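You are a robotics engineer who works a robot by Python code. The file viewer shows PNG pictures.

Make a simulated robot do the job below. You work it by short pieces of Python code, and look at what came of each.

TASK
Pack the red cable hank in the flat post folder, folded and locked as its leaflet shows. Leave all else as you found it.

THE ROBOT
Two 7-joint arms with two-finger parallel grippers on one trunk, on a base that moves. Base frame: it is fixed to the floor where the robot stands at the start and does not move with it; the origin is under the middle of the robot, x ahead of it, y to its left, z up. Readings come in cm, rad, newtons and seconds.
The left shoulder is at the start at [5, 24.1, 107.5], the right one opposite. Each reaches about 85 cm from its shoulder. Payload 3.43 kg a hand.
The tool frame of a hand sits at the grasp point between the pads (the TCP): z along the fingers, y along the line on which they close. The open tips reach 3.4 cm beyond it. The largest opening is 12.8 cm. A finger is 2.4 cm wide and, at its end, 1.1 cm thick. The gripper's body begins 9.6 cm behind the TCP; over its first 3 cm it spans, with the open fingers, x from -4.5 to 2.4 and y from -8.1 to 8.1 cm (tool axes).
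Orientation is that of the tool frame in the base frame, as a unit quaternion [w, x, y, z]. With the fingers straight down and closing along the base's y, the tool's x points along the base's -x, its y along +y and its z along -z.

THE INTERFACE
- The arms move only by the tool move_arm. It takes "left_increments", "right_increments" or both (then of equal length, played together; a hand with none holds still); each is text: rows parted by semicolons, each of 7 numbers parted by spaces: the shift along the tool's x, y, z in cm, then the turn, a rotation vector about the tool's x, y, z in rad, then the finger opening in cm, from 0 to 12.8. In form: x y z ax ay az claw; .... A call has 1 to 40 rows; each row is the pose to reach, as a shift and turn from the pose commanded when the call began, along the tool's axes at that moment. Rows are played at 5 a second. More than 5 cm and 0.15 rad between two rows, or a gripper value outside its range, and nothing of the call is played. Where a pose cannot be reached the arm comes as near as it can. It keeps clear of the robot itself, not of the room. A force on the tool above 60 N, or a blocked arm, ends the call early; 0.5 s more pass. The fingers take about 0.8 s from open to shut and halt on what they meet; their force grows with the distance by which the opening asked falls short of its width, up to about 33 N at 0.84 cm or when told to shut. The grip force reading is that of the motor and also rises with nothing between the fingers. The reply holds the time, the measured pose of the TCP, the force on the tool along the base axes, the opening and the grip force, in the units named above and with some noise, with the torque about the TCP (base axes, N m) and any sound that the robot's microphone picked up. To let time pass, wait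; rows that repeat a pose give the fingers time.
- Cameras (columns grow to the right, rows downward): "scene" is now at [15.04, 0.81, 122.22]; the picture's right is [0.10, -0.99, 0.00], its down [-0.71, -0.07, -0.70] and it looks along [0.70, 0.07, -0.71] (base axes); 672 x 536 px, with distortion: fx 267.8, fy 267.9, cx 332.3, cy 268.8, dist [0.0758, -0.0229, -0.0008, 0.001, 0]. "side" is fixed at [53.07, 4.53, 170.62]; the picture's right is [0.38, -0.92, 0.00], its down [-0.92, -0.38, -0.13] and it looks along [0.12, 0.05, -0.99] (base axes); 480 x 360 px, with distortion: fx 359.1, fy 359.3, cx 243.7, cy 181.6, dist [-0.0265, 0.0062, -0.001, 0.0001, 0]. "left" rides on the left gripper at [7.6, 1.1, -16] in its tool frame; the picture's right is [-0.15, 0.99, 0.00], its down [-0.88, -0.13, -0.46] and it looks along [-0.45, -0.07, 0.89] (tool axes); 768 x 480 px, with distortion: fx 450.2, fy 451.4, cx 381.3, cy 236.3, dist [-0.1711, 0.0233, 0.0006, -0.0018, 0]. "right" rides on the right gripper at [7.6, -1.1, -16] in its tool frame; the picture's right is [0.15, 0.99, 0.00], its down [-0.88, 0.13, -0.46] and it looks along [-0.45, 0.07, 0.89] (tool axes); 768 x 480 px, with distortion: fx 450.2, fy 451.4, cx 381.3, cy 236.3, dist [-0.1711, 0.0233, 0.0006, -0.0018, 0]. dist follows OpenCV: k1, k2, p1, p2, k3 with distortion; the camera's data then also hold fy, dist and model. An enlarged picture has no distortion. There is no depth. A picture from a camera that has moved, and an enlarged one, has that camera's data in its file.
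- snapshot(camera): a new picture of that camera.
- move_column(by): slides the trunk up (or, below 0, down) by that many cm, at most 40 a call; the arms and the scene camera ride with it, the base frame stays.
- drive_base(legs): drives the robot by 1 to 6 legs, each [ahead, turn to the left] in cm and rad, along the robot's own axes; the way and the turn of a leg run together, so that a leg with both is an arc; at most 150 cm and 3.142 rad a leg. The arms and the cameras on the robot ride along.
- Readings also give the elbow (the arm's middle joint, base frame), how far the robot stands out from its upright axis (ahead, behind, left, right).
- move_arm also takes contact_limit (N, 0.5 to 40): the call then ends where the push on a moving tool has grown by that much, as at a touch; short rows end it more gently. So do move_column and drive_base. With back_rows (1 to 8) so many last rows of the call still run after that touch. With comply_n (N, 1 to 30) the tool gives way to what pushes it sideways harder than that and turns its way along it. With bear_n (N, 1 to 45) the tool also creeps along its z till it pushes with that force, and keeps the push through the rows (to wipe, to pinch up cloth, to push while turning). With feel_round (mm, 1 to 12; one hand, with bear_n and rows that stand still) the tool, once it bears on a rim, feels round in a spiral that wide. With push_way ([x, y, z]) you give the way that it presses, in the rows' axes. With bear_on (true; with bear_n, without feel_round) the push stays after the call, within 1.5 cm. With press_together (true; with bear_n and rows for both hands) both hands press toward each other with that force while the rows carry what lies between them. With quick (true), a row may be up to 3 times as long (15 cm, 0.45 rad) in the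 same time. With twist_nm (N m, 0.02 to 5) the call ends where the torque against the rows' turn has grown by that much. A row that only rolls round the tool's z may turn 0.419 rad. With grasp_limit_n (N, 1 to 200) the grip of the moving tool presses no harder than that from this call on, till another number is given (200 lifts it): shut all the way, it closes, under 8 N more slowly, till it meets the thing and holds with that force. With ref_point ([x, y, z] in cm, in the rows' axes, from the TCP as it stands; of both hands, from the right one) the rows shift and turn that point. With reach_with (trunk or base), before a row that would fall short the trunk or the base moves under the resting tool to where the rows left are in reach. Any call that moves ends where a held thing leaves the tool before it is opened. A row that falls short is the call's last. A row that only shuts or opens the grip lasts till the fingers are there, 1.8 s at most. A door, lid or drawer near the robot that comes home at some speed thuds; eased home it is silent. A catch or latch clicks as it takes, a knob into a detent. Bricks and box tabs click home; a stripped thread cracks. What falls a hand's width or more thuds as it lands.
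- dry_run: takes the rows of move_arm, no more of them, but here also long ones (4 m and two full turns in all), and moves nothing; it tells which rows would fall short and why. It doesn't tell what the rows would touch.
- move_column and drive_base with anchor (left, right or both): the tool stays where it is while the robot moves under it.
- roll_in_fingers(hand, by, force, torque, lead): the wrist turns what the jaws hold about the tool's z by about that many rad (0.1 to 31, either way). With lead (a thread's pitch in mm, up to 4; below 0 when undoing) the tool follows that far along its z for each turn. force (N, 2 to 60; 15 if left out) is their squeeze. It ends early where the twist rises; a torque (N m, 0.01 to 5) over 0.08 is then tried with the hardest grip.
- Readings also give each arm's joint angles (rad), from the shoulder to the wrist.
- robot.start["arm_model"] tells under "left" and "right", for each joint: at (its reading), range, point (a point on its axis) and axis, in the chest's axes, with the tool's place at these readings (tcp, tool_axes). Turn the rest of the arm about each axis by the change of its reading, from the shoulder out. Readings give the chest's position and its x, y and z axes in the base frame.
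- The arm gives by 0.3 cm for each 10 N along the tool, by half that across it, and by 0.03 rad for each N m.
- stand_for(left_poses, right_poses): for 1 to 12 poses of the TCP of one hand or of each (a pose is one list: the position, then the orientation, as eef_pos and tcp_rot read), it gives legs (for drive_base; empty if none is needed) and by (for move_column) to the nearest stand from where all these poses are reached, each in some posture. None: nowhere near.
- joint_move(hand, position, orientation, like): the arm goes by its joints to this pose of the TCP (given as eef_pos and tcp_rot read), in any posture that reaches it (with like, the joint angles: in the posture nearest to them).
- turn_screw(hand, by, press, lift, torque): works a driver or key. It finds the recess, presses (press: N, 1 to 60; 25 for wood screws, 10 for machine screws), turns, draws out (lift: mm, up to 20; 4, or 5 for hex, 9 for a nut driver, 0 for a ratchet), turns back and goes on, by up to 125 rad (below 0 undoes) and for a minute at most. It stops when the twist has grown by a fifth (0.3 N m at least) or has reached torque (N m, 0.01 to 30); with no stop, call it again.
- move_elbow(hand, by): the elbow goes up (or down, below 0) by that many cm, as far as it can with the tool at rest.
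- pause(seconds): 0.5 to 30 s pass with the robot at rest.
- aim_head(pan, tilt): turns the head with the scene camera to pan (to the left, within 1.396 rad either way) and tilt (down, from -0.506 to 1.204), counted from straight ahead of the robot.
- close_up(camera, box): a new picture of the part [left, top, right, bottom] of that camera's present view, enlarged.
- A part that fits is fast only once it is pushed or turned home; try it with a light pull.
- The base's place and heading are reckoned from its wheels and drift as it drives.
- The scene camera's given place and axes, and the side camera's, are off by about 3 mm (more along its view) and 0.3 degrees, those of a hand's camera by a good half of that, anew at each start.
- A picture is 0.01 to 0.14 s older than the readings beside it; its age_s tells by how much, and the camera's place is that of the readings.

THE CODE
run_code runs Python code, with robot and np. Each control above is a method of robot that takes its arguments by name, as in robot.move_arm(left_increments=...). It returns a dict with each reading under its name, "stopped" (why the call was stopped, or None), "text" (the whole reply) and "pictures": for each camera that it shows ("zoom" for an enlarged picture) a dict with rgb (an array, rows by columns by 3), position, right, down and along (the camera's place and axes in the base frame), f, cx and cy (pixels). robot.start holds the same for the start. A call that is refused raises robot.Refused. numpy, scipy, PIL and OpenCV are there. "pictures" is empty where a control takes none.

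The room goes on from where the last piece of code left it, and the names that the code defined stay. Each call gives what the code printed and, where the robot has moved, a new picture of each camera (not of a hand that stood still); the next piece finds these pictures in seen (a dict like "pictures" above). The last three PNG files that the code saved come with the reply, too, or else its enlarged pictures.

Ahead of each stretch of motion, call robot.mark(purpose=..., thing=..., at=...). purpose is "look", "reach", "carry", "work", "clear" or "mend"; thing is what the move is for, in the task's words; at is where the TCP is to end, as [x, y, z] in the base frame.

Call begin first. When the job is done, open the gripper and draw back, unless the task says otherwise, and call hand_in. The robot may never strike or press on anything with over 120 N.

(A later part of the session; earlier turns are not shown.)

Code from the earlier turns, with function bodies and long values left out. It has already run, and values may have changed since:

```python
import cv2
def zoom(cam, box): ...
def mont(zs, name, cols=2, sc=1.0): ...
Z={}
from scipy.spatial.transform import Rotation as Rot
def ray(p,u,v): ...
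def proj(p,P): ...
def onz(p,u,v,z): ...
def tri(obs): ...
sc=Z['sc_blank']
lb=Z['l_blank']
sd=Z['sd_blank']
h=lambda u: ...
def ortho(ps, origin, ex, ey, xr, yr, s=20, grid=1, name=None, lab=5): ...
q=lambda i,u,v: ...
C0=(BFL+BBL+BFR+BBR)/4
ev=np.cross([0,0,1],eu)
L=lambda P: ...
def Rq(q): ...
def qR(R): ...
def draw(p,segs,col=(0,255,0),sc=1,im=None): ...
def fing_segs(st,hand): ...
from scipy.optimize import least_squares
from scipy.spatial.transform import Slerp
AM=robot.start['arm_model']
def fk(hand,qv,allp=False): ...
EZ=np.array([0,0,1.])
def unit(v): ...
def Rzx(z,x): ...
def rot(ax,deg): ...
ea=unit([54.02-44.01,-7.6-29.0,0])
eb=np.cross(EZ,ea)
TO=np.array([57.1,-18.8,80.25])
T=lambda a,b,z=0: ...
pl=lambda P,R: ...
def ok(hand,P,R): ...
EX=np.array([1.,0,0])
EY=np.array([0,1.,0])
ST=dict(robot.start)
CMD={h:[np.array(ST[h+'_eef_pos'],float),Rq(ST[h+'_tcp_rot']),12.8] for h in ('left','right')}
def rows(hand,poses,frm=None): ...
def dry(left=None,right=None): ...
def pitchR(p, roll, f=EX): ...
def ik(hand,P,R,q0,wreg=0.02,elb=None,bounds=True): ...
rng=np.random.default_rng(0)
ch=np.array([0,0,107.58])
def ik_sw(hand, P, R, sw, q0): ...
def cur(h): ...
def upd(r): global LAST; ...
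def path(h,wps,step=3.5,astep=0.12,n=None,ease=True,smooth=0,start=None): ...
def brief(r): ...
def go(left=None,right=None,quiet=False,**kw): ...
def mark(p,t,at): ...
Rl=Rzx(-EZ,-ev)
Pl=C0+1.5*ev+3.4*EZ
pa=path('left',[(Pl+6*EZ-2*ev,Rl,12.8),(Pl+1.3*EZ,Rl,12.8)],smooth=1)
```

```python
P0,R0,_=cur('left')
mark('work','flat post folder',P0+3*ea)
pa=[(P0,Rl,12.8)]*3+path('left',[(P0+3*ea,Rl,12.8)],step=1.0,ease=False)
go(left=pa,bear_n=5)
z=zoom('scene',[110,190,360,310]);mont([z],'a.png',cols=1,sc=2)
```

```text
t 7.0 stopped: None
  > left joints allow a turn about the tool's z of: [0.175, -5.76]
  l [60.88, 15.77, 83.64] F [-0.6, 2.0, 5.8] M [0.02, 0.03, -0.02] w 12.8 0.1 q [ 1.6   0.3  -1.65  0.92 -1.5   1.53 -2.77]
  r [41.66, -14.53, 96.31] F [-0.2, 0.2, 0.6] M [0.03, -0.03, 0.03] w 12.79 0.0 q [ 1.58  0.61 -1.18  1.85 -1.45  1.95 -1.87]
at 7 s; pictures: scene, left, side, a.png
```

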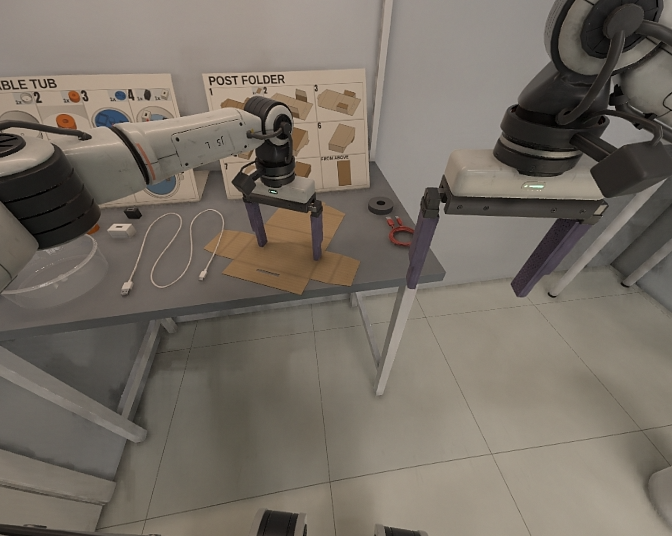

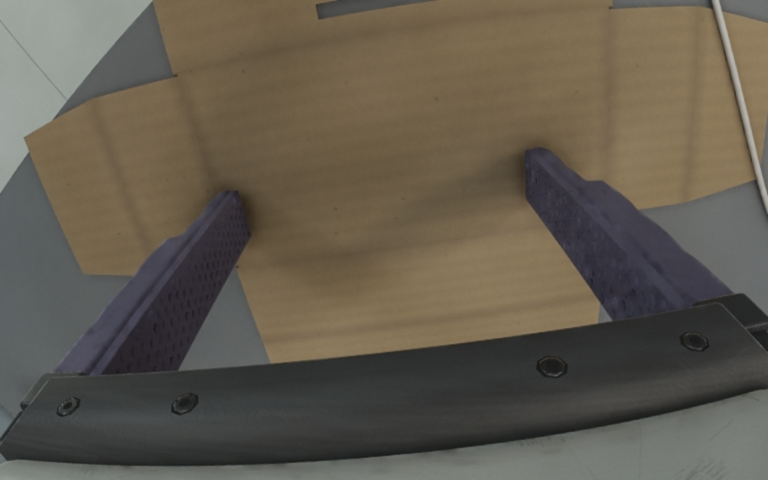

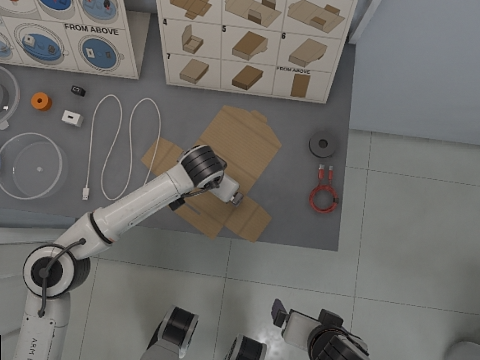

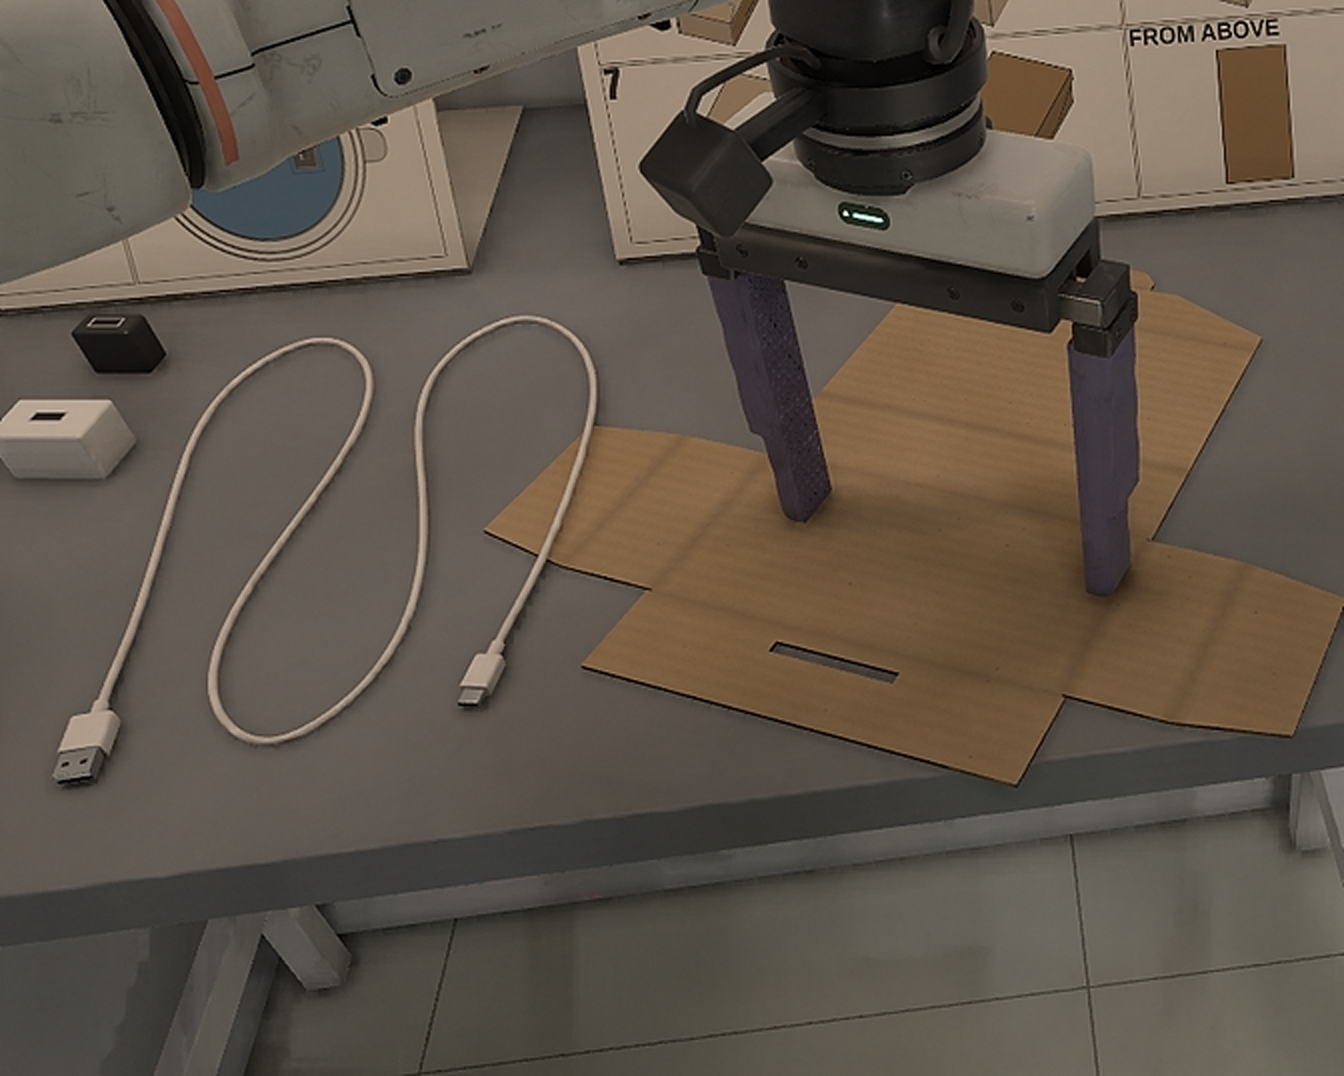

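```python
ZT=80.07  # table top
TO[2]=ZT
def tab(P): P=np.array(P);return np.array([(P-TO)@ea,(P-TO)@eb,P[2]-ZT])
D=dict(hu=9.0,hv=4.8,sw=4.42,df=4.5,fw=4.48,bw=4.65,lid=9.8,fl=3.49,tb=1.48,ou=9.19,sv=4.66,dv=3.84)
def model(ang):
    g=lambda k:np.radians(ang.get(k,0));S={}
    hu,hv,ou=D['hu'],D['hv'],D['ou']
    S['base']=np.array([[-hu,-hv,0],[hu,-hv,0],[hu,hv,0],[-hu,hv,0],[-hu,-hv,0]])
    for s,n in((1,'R'),(-1,'L')):
        a=g('s'+n);b=a+g('d'+n)
        p0=np.array([s*hu,0,0]);p1=p0+D['sw']*np.array([s*np.cos(a),0,np.sin(a)]);p2=p1+D['df']*np.array([s*np.cos(b),0,np.sin(b)])
        S['s'+n]=np.array([p0-EY*D['sv'],p1-EY*D['sv'],p1+EY*D['sv'],p0+EY*D['sv']])
        S['d'+n]=np.array([p1-EY*D['sv'],p2-EY*D['dv'],p2+EY*D['dv'],p1+EY*D['sv']])
    a=g('f');d=np.array([0,-np.cos(a),np.sin(a)]);p0=np.array([0,-hv,0])
    pp=lambda L_:np.array([p0+u*EX+t*d for u,t in L_])
    S['f']=pp([(-ou,0),(-ou,D['fw']),(ou,D['fw']),(ou,0)])
    S['slot']=pp([(-2.69,.88),(-2.69,1.46),(2.69,1.46),(2.69,.88),(-2.69,.88)])
    a=g('b');d=np.array([0,np.cos(a),np.sin(a)]);p0=np.array([0,hv,0])
    S['b']=pp([(-ou,0),(-ou,D['bw']),(ou,D['bw']),(ou,0)]);p0=p0+d*D['bw']
    a+=g('l');d=np.array([0,np.cos(a),np.sin(a)])
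    S['l']=pp([(-ou,0),(-ou,D['lid']),(ou,D['lid']),(ou,0)]);p0=p0+d*D['lid']
    a+=g('p');d=np.array([0,np.cos(a),np.sin(a)])
    S['p']=pp([(-ou,0),(-ou,1.27),(-3.97,D['fl']),(3.97,D['fl']),(ou,1.27),(ou,0)]);p0=p0+d*D['fl']
    a+=g('t');d=np.array([0,np.cos(a),np.sin(a)])
    S['t']=pp([(-2.53,0),(-2.53,.65),(-1.8,D['tb']),(1.8,D['tb']),(2.53,.65),(2.53,0)])
    return S
def BF(B):  # B=(a,b,yaw deg rel. table)
    return T(B[0],B[1],0.075),rot(EZ,B[2])@np.stack([ea,eb,EZ],1)
def world(B,ang):
    o,R=BF(B);return {k:v@R.T+o for k,v in model(ang).items()}
def cardness(rgb):
    f=cv2.GaussianBlur(rgb.astype(np.float32),(0,0),0.8);return (f[...,0]-f[...,2])/(f.sum(2)/3+10)
def flat_edges(keys):
    S=model({});out=[]
    for k in keys:
        P=S[k];c=P.mean(0)
        for i in range(len(P)-1):
            if k in('sR','sL','b','l') and i==1: continue
            if k=='p' and i==2: continue
            a,b=P[i],P[i+1];n=unit(np.cross(b-a,EZ))
            if (n@((a+b)/2-c)<0)!=(k=='slot'): n=-n
            for t in np.arange(0.3,np.linalg.norm(b-a)-0.25,0.35): out.append((a+unit(b-a)*t,n))
    return np.array([o[0] for o in out]),np.array([o[1] for o in out])
from scipy.ndimage import map_coordinates
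def fit_flat(p,B,keys=('sR','sL','dR','dL','f','b','l','p','t'),rngs=(1.5,0.8,0.4,0.3)):
    B=np.array(B,float);cm=cardness(p['rgb']);P,N=flat_edges(keys)
    for rg in rngs:
        o,R=BF(B);Pw=P@R.T+o+0.04*EZ;Nw=N@R.T;ts=np.linspace(-rg,rg,61)
        Q=Pw[:,None]+ts[None,:,None]*Nw[:,None];uv=proj(p,Q.reshape(-1,3))
        v=map_coordinates(cm,[uv[:,1],uv[:,0]],order=1,cval=np.nan).reshape(len(P),-1)
        hi=np.median(v[:,:8],1);lo=np.median(v[:,-8:],1);good=np.isfinite(v).all(1)&(hi>0.3)&(hi-lo>0.25)
        fr=np.clip((v-lo[:,None])/(hi-lo+1e-6)[:,None],0,1).mean(1);E=(Pw+Nw*((fr*2-1)*rg)[:,None])[good]
        def f(b):
            o,R=BF(b);return ((P[good]@R.T+o-E)*(N[good]@R.T)).sum(1)
        s=least_squares(f,B,loss='cauchy',f_scale=0.1*rg);B=s.x
    return B,int(good.sum()),float(np.median(abs(s.fun)))
B0=np.r_[tab(C0)[:2],-29.2]
for n,p in(('side0',sd),('scene0',sc),('left0',lb)): print(n,fit_flat(p,B0))
zsd=zoom('side',[70,80,310,260])
for n,p in(('side',zsd),('scene',z),('left',seen['left'])): print(n,fit_flat(p,B0+[2,-.5,0]))
o1=ortho([robot.start['pictures']['scene'],sc],T(0,0,.25),ea,eb,(-68,-38),(0,35),s=22)
o2=ortho([z],T(0,0,.25),ea,eb,(-68,-38),(0,35),s=22)
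mont([o1,o2],'a.png')
```

```text
side0 (array([-36.09,  11.45, -29.19]), 334, 0.019521855824645926)
scene0 (array([-35.78,  11.56, -29.28]), 301, 0.030399851953863466)
left0 (array([-36.03,  11.55, -29.21]), 166, 0.021590381115094967)
side (array([-34.52,  11.43, -28.59]), 287, 0.01729942269063245)
scene (array([-34.2 ,  11.52, -28.65]), 265, 0.0291936046937813)
left (array([-34.32,  11.45, -29.23]), 107, 0.08385489406279915)
at 7 s; pictures: a.png
```

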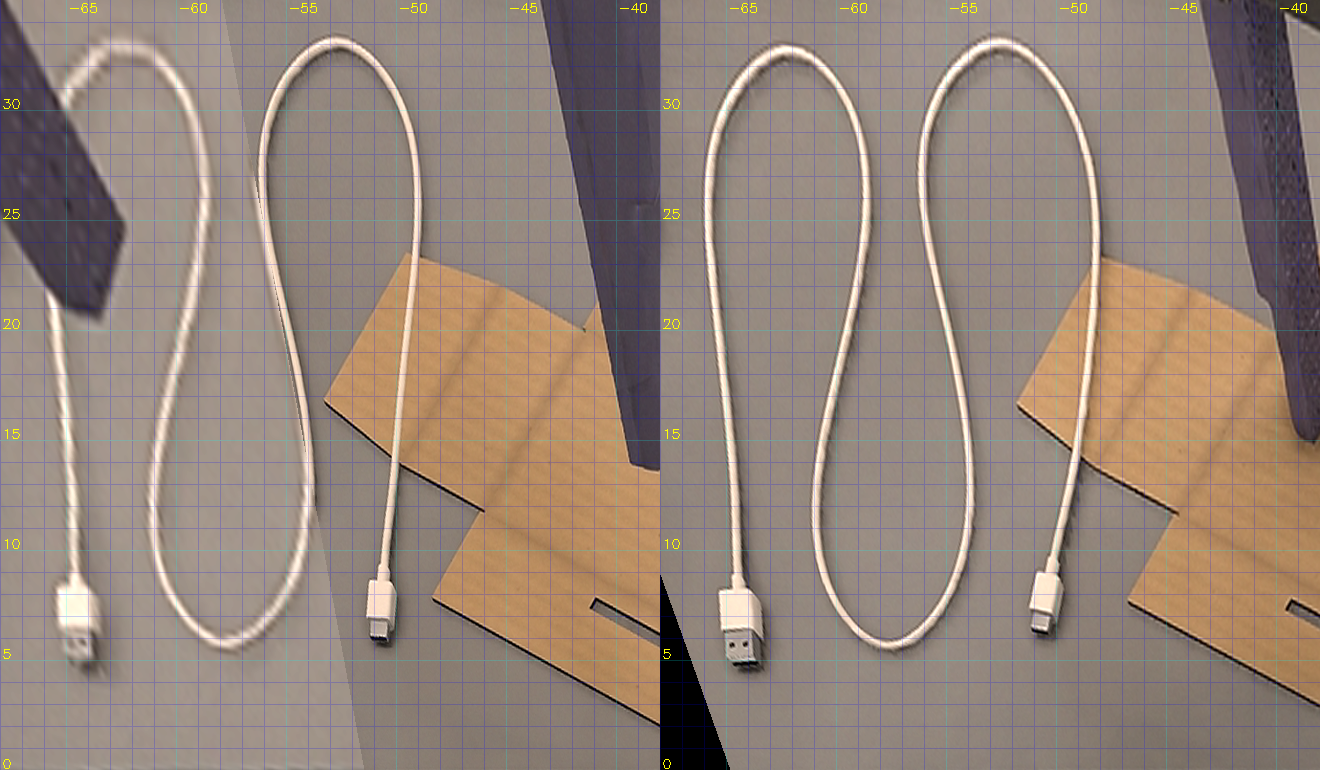

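```python
def dragpath(h,Bfrom,Bs,z=None):
    P,R,w=cur(h);o0,F0=BF(Bfrom);out=[]
    R=Rzx(-EZ,R[:,0])
    for B in Bs:
        o,F=BF(B);M=F@F0.T;out.append((o+M@(P-o0),M@R,w))
    return out
Bn=np.array([-34.45,11.47,-28.6])
wp=dragpath('left',Bn,[(-31.5,11.3,-27),(-28.8,10.2,-23)])
pa=path('left',wp,step=1.0,ease=False)
print(dry(left=pa))
mark('work','flat post folder',wp[-1][0])
go(left=pa,bear_n=6)
z=zoom('scene',[150,190,400,310]);zsd=zoom('side',[70,80,310,260])
for n,p in(('side',zsd),('scene',z),('left',seen['left'])): print(n,fit_flat(p,(-28.8,10.2,-23)))
```

```text
every row is in reach
t 8.6 stopped: None
  > left joints allow a turn about the tool's z of: [0.349, -5.585]
  l [61.35, 10.19, 83.61] F [0.2, 2.6, 5.0] M [0.08, 0.01, -0.07] w 12.79 0.0 q [ 1.59  0.13 -1.65  0.76 -1.5   1.54 -2.66]
  r [41.65, -14.52, 96.33] F [-0.6, 0.2, 0.3] M [0.01, 0.0, 0.0] w 12.79 0.0 q [ 1.58  0.61 -1.18  1.85 -1.45  1.95 -1.87]
side (array([-31.76,  10.84, -26.4 ]), 289, 0.01725131157826373)
scene (array([-31.  ,  10.69, -26.1 ]), 130, 0.026571826128926883)
left (array([-36.19,  -1.41, -68.46]), 1, 1.22969153232462e-08)
at 9 s; pictures: scene, left, side, 120_zoom.png, 121_zoom.png
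```

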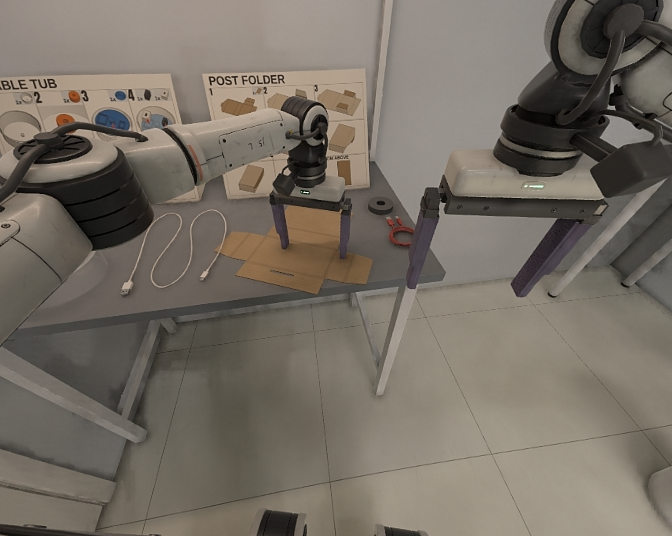

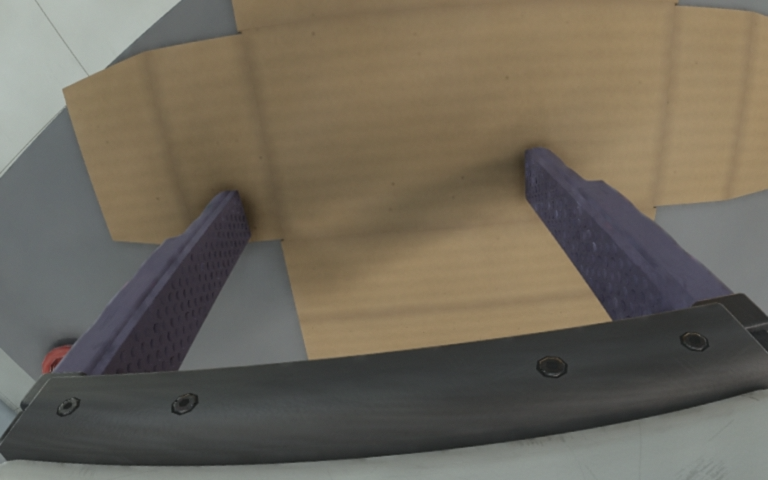

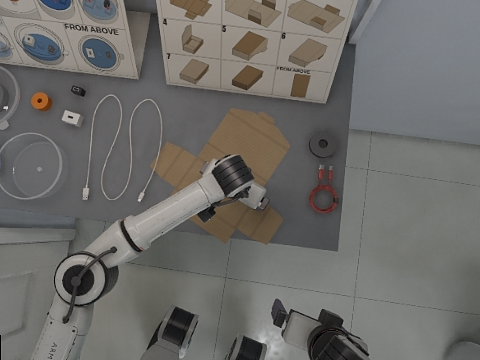

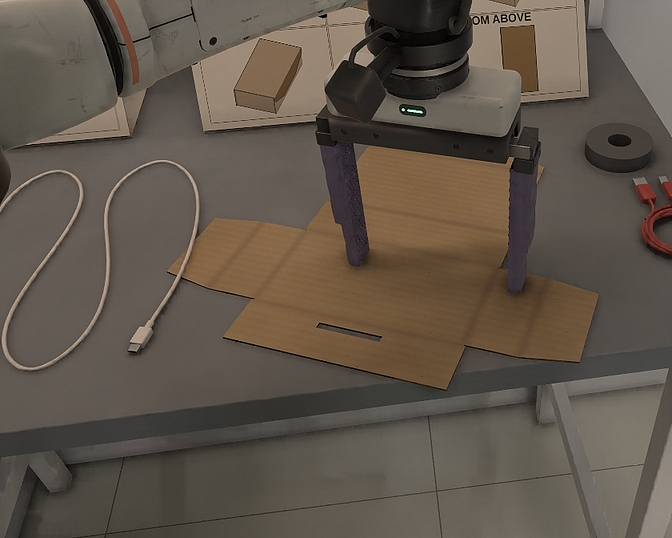

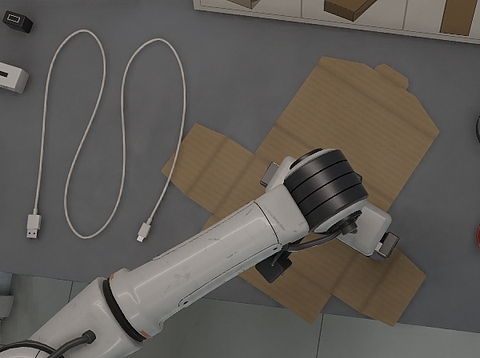

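```python
Bn=np.array([-31.7,10.87,-26.4])
wp=dragpath('left',Bn,[(-30,9.6,-24),(-28.7,6.8,-17)])
c=cur('left');c[1]=Rzx(-EZ,c[1][:,0])
pa=[tuple(c)]*2+path('left',wp,step=0.8,ease=False)
mark('work','flat post folder',wp[-1][0])
go(left=pa,bear_n=14)
def find_flat(p,Ba,Bb,keys=('sR','sL','dR','dL','f','b','l','p','t')):
    res=[]
    for t in np.linspace(0,1,6):
        try: res.append(fit_flat(p,np.array(Ba)*(1-t)+t*np.array(Bb),keys))
        except Exception as e: pass
    return max(res,key=lambda r:r[1])
z=zoom('scene',[150,190,400,330]);zsd=zoom('side',[90,100,330,280])
for n,p in(('side',zsd),('scene',z),('left',seen['left'] if 'left' not in LAST['pictures'] else LAST['pictures']['left'])): print(n,find_flat(p,Bn,(-28.7,6.8,-17)))
```

```text
t 10.7 stopped: None
  > left joints allow a turn about the tool's z of: [0.524, -5.411]
  l [59.1, 6.56, 83.62] F [3.9, 3.9, 14.4] M [0.06, -0.09, -0.18] w 12.76 0.1 q [ 1.6   0.12 -1.65  0.89 -1.5   1.53 -2.36]
  r [41.49, -14.28, 96.31] F [0.3, -0.3, 0.6] M [-0.06, -0.01, 0.0] w 12.79 0.1 q [ 1.58  0.61 -1.18  1.85 -1.45  1.95 -1.87]
side (array([-29.47,   7.54, -19.45]), 290, 0.012771278899920021)
scene (array([-29.14,   7.62, -19.51]), 261, 0.03583900515260371)
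left (array([-31.75,  10.82, -26.85]), 110, 0.04266950602878142)
at 11 s; pictures: scene, left, side, 124_zoom.png, 125_zoom.png
```

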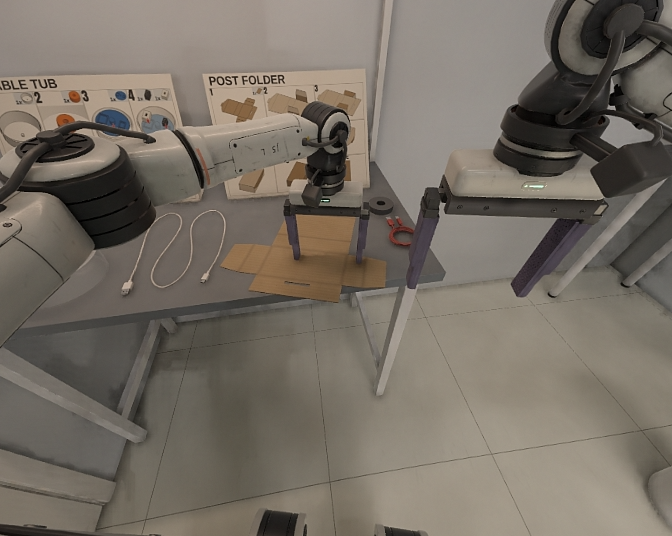

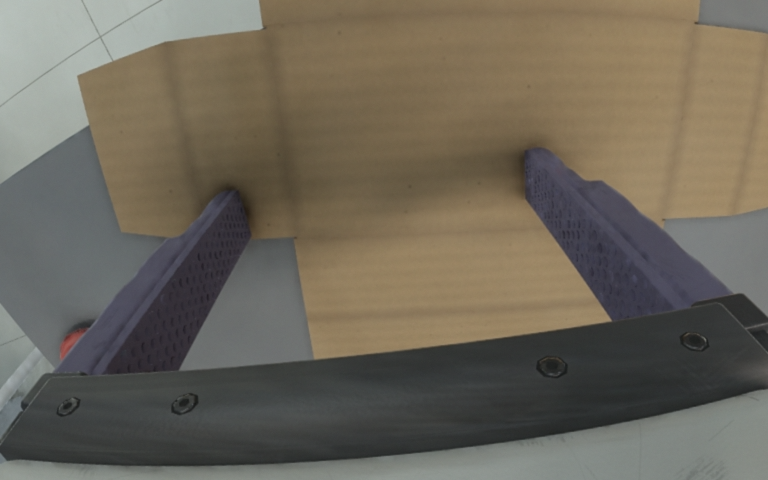

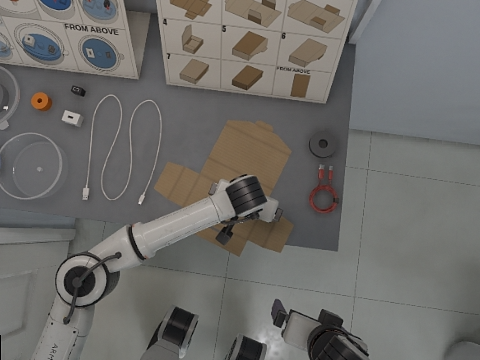

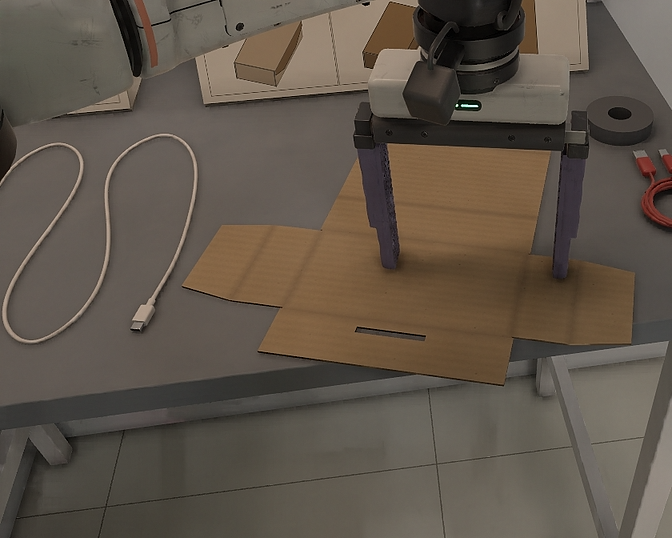

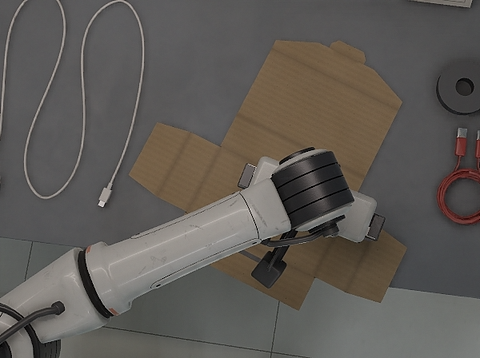

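```python
Bn=np.array([-29.4,7.58,-19.5])
wp=dragpath('left',Bn,[(-26.5,5,-10),(-24,1.8,0)])
pa=path('left',wp,step=0.6,astep=0.03,ease=False)
print(dry(left=pa))
mark('work','flat post folder',wp[-1][0])
go(left=pa,bear_n=15)
snap=lambda c:robot.snapshot(camera=c)['pictures'][c]
z=zoom('scene',[200,200,440,340]);zsd=zoom('side',[120,110,350,285])
for n,p in(('side',zsd),('scene',z),('left',snap('left'))): print(n,find_flat(p,Bn,(-24,1.8,0)))
print(tab(cur('left')[0]))
```

```text
every row is in reach
t 13.5 stopped: None
  > left joints allow a turn about the tool's z of: [1.047, -4.887]
  l [56.53, 0.89, 83.62] F [2.4, 4.9, 13.0] M [0.11, -0.1, -0.1] w 12.75 0.1 q [ 1.6   0.03 -1.65  0.92 -1.5   1.53 -1.9 ]
  r [41.48, -14.27, 96.31] F [0.1, 0.0, -0.1] M [0.0, -0.01, -0.03] w 12.79 0.2 q [ 1.58  0.61 -1.18  1.85 -1.45  1.95 -1.87]
side (array([-25.13,   2.26,  -2.87]), 274, 0.013544816019015055)
scene (array([-24.92,   2.4 ,  -2.99]), 266, 0.03730762047060556)
left (array([-25.1 ,   2.42,  -3.33]), 111, 0.03120574271865464)
[-19.14   4.64   3.55]
at 14 s; pictures: scene, left, side, 129_zoom.png, 130_zoom.png
```

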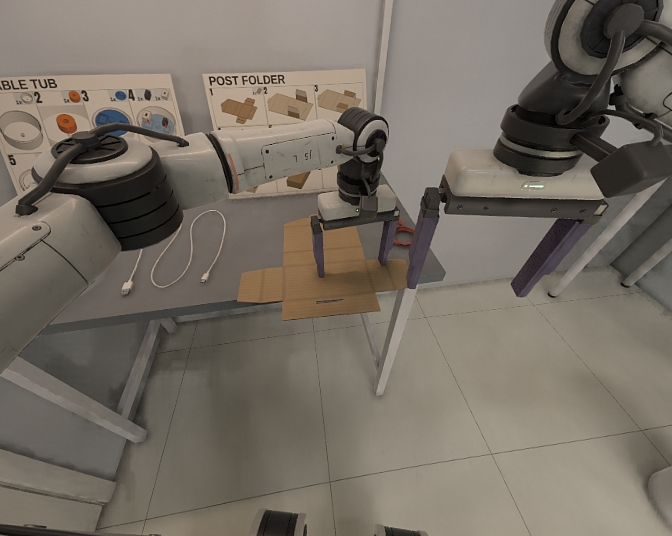

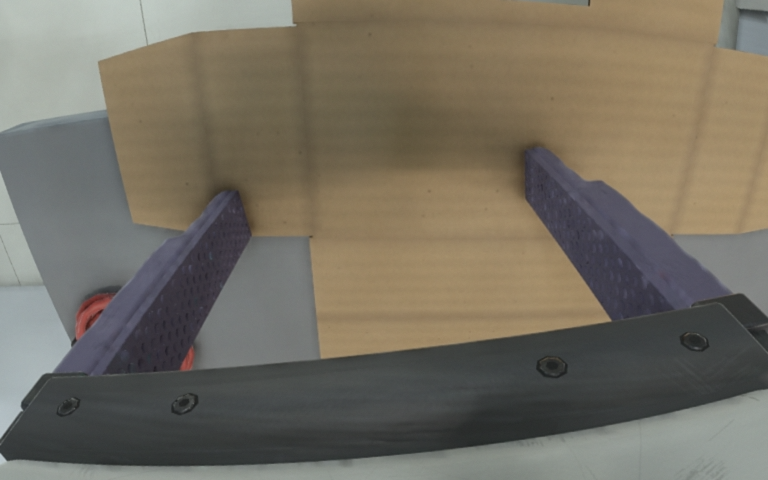

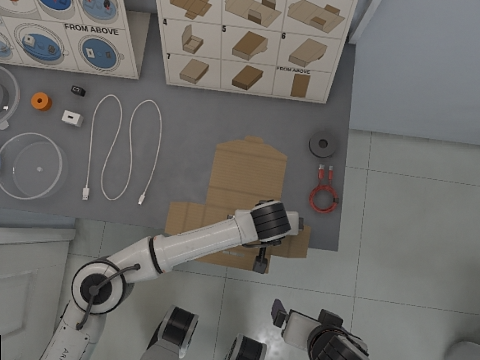

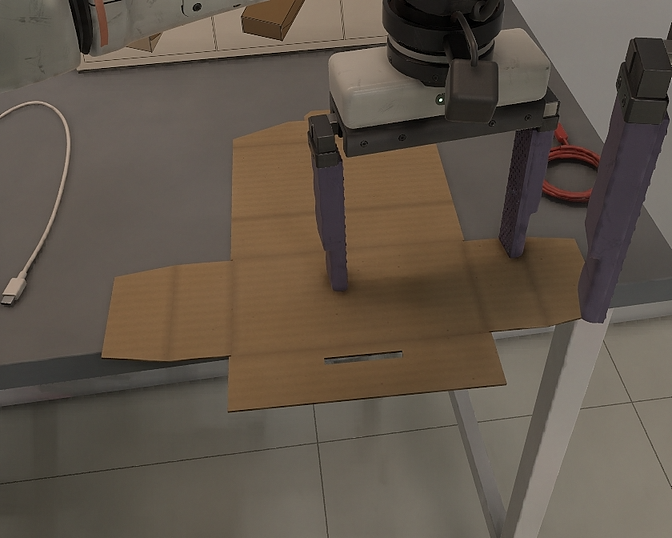

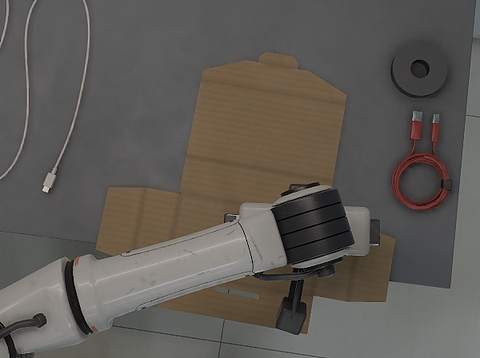

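```python
Bn=np.array([-25.1,2.35,-3.0])
wp=dragpath('left',Bn,[(-24.7,1.35,1.3)])
pa=path('left',wp,step=0.3,astep=0.02,ease=False)
mark('work','flat post folder',wp[-1][0])
go(left=pa,bear_n=15)
z=zoom('scene',[215,200,455,340]);zsd=zoom('side',[140,120,350,280])
for n,p in(('side',zsd),('scene',z),('left',snap('left'))): print(n,find_flat(p,Bn,(-24.7,1.35,1.3)))
zh=zoom('side',[280,152,364,215])
ortho([zsd],T(0,0,0),ea,eb,(-48,4),(-10,32),s=25,name='a.png')
o1=ortho([zh],T(0,0,0.7),ea,eb,(-12,2),(6,24),s=45)
o2=ortho([Z['sc_hank']],T(0,0,0.7),ea,eb,(-12,2),(6,24),s=45)
mont([o1,o2],'b.png')
```

```text
t 14.7 stopped: None
  > left joints allow a turn about the tool's z of: [1.222, -4.712]
  l [55.88, 0.65, 83.61] F [3.9, 3.2, 14.4] M [0.2, -0.07, -0.19] w 12.75 0.1 q [ 1.6   0.03 -1.65  0.94 -1.5   1.53 -1.8 ]
  r [41.49, -14.28, 96.3] F [0.5, -0.3, 0.2] M [0.02, -0.01, 0.0] w 12.79 0.0 q [ 1.58  0.61 -1.18  1.85 -1.45  1.95 -1.87]
side (array([-24.71,   1.29,   0.9 ]), 262, 0.01455141689290549)
scene (array([-24.49,   1.38,   1.  ]), 260, 0.035449881369487096)
left (array([-24.66,   1.22,   0.97]), 86, 0.0131098413117825)
at 15 s; pictures: scene, left, side, a.png, b.png
```

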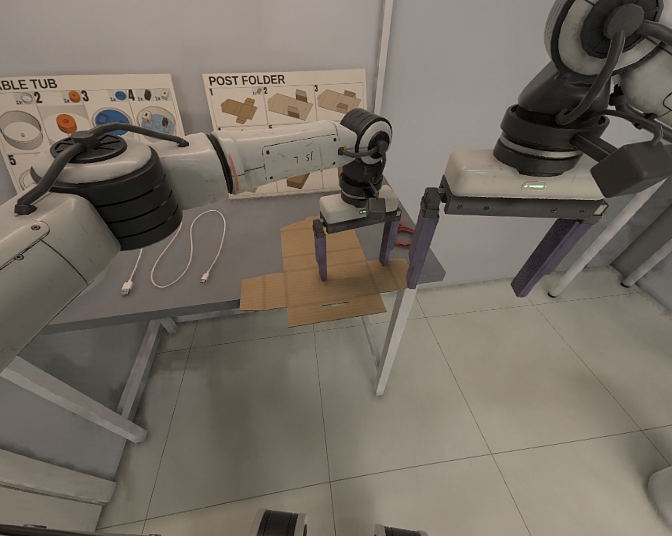

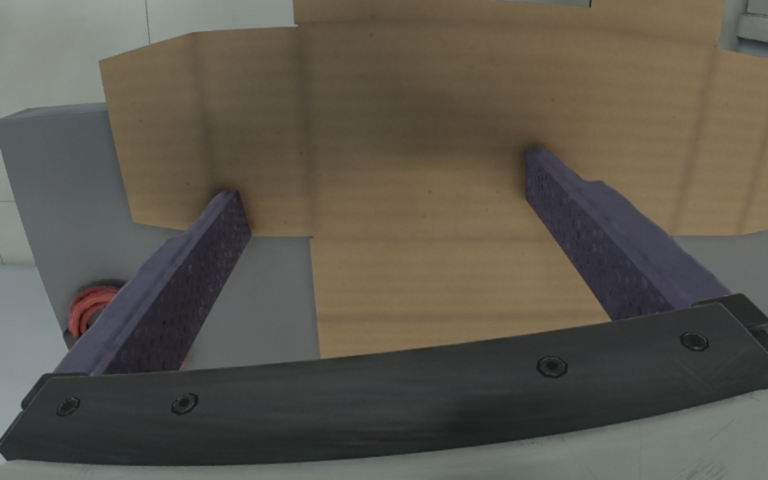

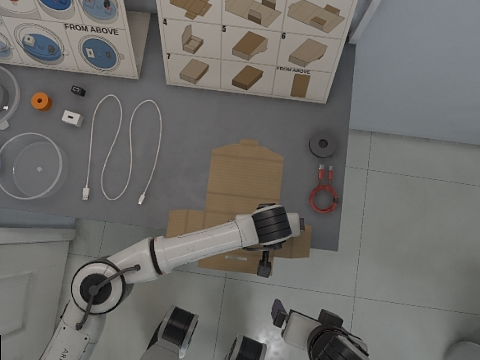

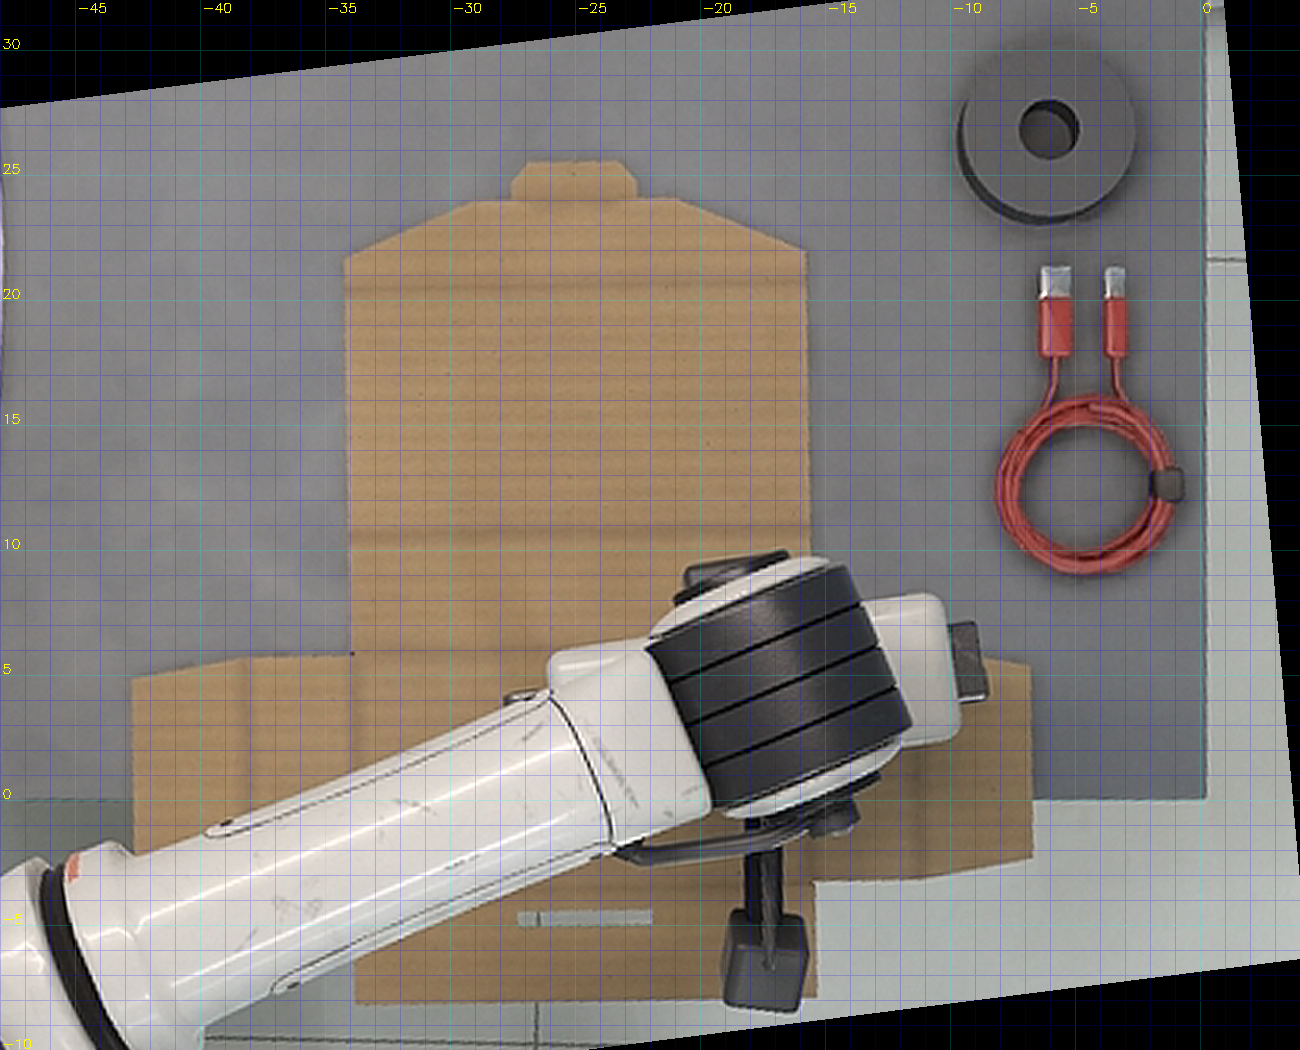

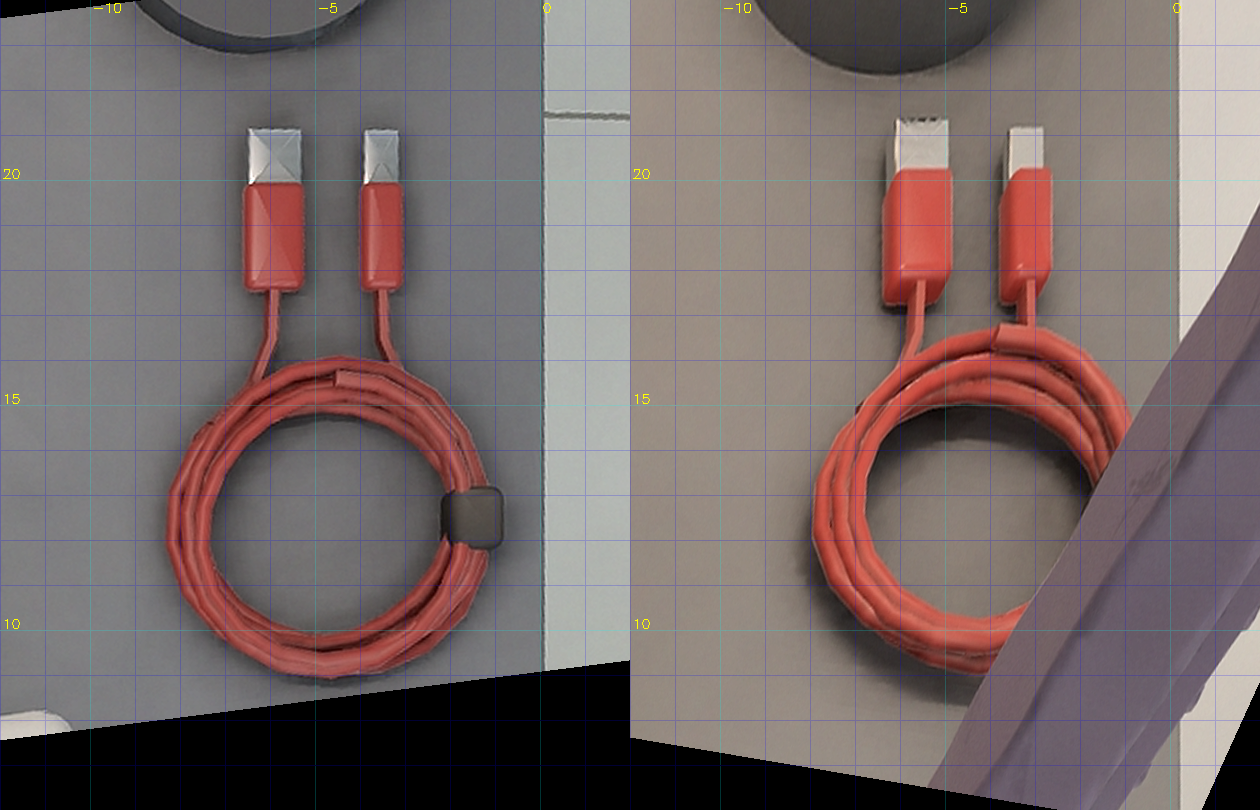

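```python
B1=np.array([-24.66,1.28,0.95])
def bp(B,u,v,z=0): o,F=BF(B);return o+F@np.array([u,v,z])
tilt=14
Rh=pitchR(90-tilt,0,eb)
def tcp_from_tip(tip,R): return np.array(tip)-3.4*R[:,2]
tip_h=T(-4.5,12.62,0.12+1.2*np.sin(np.radians(tilt)))
Ph=tcp_from_tip(tip_h,Rh)
M=rot(EZ,90+B1[2]);Rp_=M@Rh;Pp=bp(B1,1.3,0.3,0.075)+M@(Ph-T(-4.62,12.5,0))
P0,R0,_=cur('left')
pl_=path('left',[(P0+3*EZ,R0,12.8),(T(-30,3,11),pitchR(86,0,eb),7),(T(-42,2,12),pitchR(82,0,eb),2)],step=2.5,smooth=1)
pr=path('right',[(Ph+9*EZ-6*eb,Rh,10.5),(Ph+3.5*EZ,Rh,9.6)],n=len(pl_),smooth=1)
print(dry(left=pl_,right=pr))
print(dry(left=[pl_[-1]]*4,right=[pr[-1],(Ph,Rh,9),(Pp+5*EZ,Rp_,7),(Pp,Rp_,7)]))
mark('reach','red cable hank',Ph)
go(left=pl_,right=pr)
p=snap('right');ortho([p],T(0,0,0.7),ea,eb,(-14,4),(2,22),s=45,name='a.png');print(tab(cur('right')[0]+3.4*cur('right')[1][:,2]))
```

```text
every row is in reach
right hand would fall short: row 3, 4 (row 3: joint 7 at its end (1 is at the shoulder); short by 17.4 cm and 1.292 rad; the last pose is in reach with the trunk moved by -20.0 cm; with reach_with the robot looks for a place from which the rows are in reach)
t 17.7 stopped: None
  > left joints allow a turn about the tool's z of: [1.047, -4.887]
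  > right joints allow a turn about the tool's z of: [5.934, -0.175]
  l [47.67, 22.06, 91.23] F [-0.4, 0.3, 0.0] M [-0.02, -0.02, 0.04] w 2.01 0.1 q [ 1.76  0.83 -1.59  1.84 -1.54  1.61 -1.87]
  r [67.39, -11.47, 87.29] F [0.5, 0.2, 0.5] M [0.01, -0.03, -0.01] w 9.57 0.0 q [ 1.58  0.18 -1.47  0.76 -1.71  1.42 -2.83]
[-4.36 12.68  3.92]
at 18 s; pictures: scene, right, left, side, a.png
```

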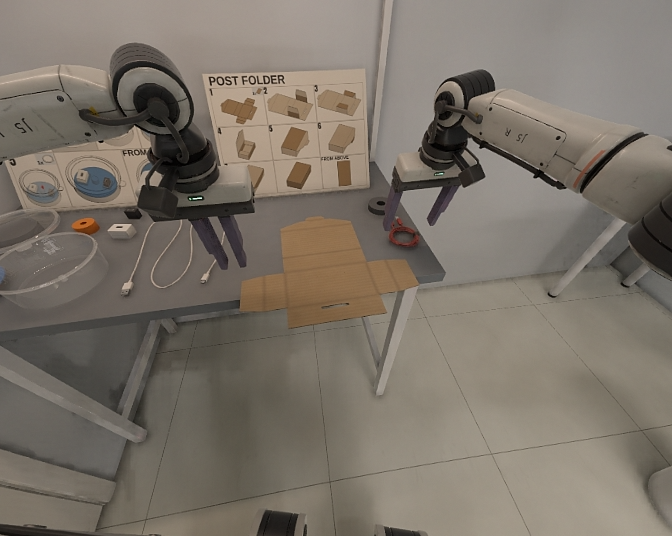

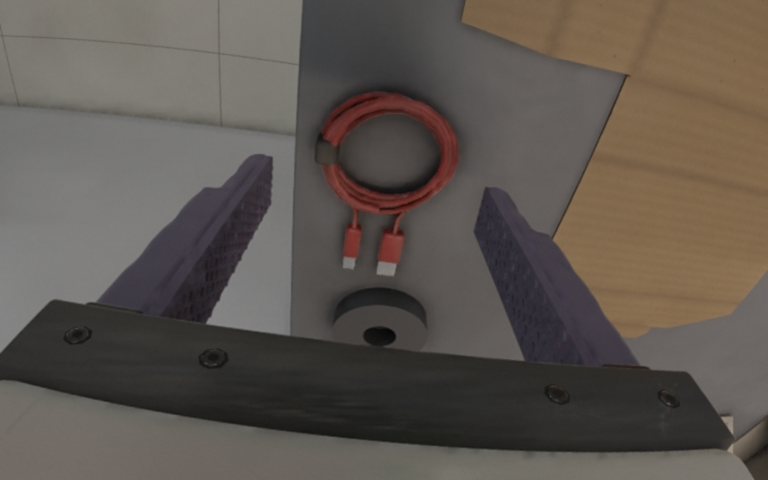

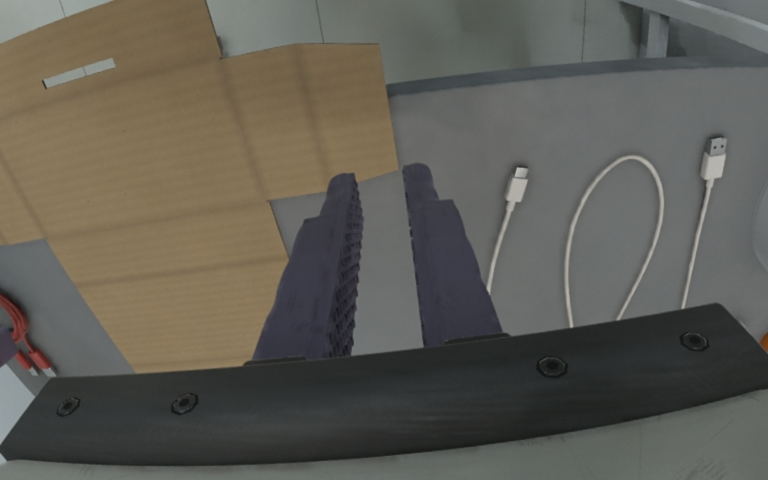

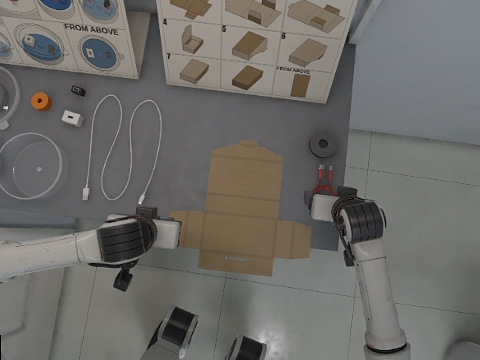

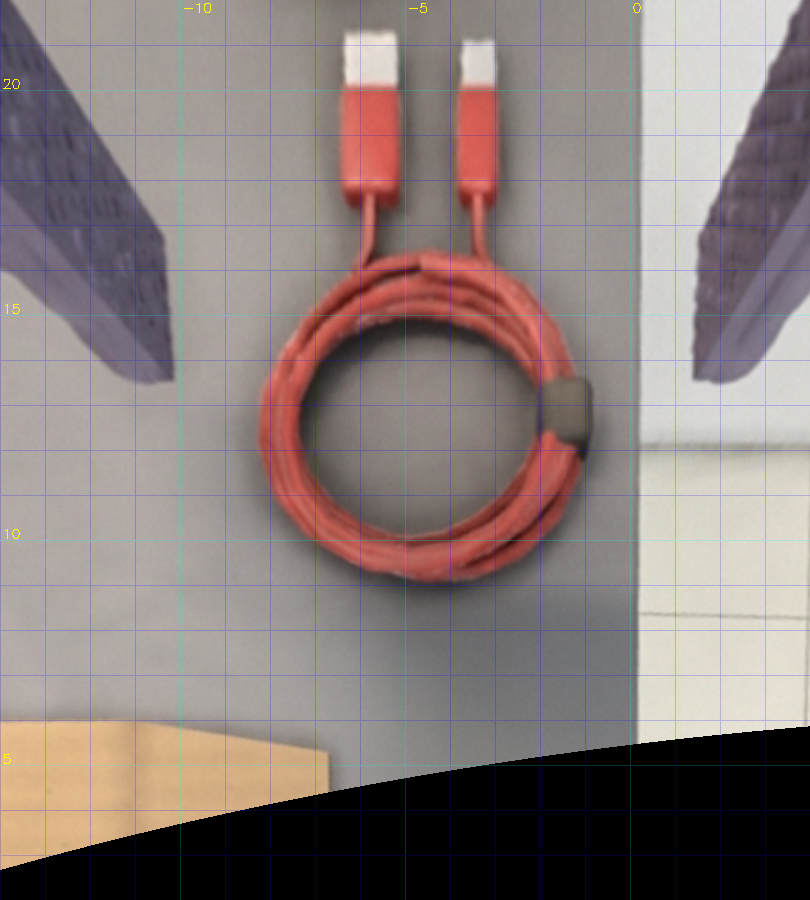

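```python
tip_h=T(-4.52,12.75,0.15+1.2*np.sin(np.radians(tilt)));Ph=tcp_from_tip(tip_h,Rh)
go(right=path('right',[(Ph,Rh,9.0)],step=1.0))
go(right=[(Ph,Rh,0.0)],grasp_limit_n=12)
print(tab(cur('right')[0]+3.4*cur('right')[1][:,2]))
M=rot(EZ,-90+B1[2]);Rp_=M@Rh;Pp=bp(B1,-1.3,0.45,0.09)+M@(cur('right')[0]-T(-4.65,12.6,0))
pr=path('right',[(Ph+3.5*EZ,Rh,0),(Pp+4.5*EZ+1*ea,Rp_,0),(Pp+1.2*EZ,Rp_,0)],step=2.5,smooth=1)
pl_=path('left',[(T(-52,0,15),pitchR(82,0,eb),1.5)],n=8)
pl_+= [pl_[-1]]*(len(pr)-len(pl_))
print(dry(left=pl_,right=pr))
```

```text
t 19.0 stopped: None
  > right joints allow a turn about the tool's z of: [5.76, -0.175]
  l [47.71, 22.05, 91.2] F [0.8, 0.2, 0.0] M [-0.02, 0.01, -0.03] w 2.01 0.0 q [ 1.76  0.83 -1.59  1.83 -1.54  1.61 -1.87]
  r [67.4, -11.35, 83.78] F [-0.3, -0.4, 0.3] M [-0.01, -0.02, 0.01] w 8.97 0.1 q [ 1.52  0.18 -1.49  0.77 -1.74  1.36 -2.81]
t 20.0 stopped: None
  > right joints allow a turn about the tool's z of: [5.934, -0.175]
  l [47.7, 22.05, 91.2] F [-0.1, 0.6, 0.2] M [-0.01, -0.02, 0.0] w 2.01 0.1 q [ 1.76  0.83 -1.59  1.83 -1.54  1.61 -1.87]
  r [67.43, -11.17, 83.75] F [0.0, 0.3, 0.4] M [-0.02, 0.04, 0.02] w 7.95 0.6 q [ 1.52  0.18 -1.49  0.77 -1.74  1.36 -2.81]
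[-4.63 12.8   0.38]
every row is in reach
at 20 s; pictures: scene, right, side
```

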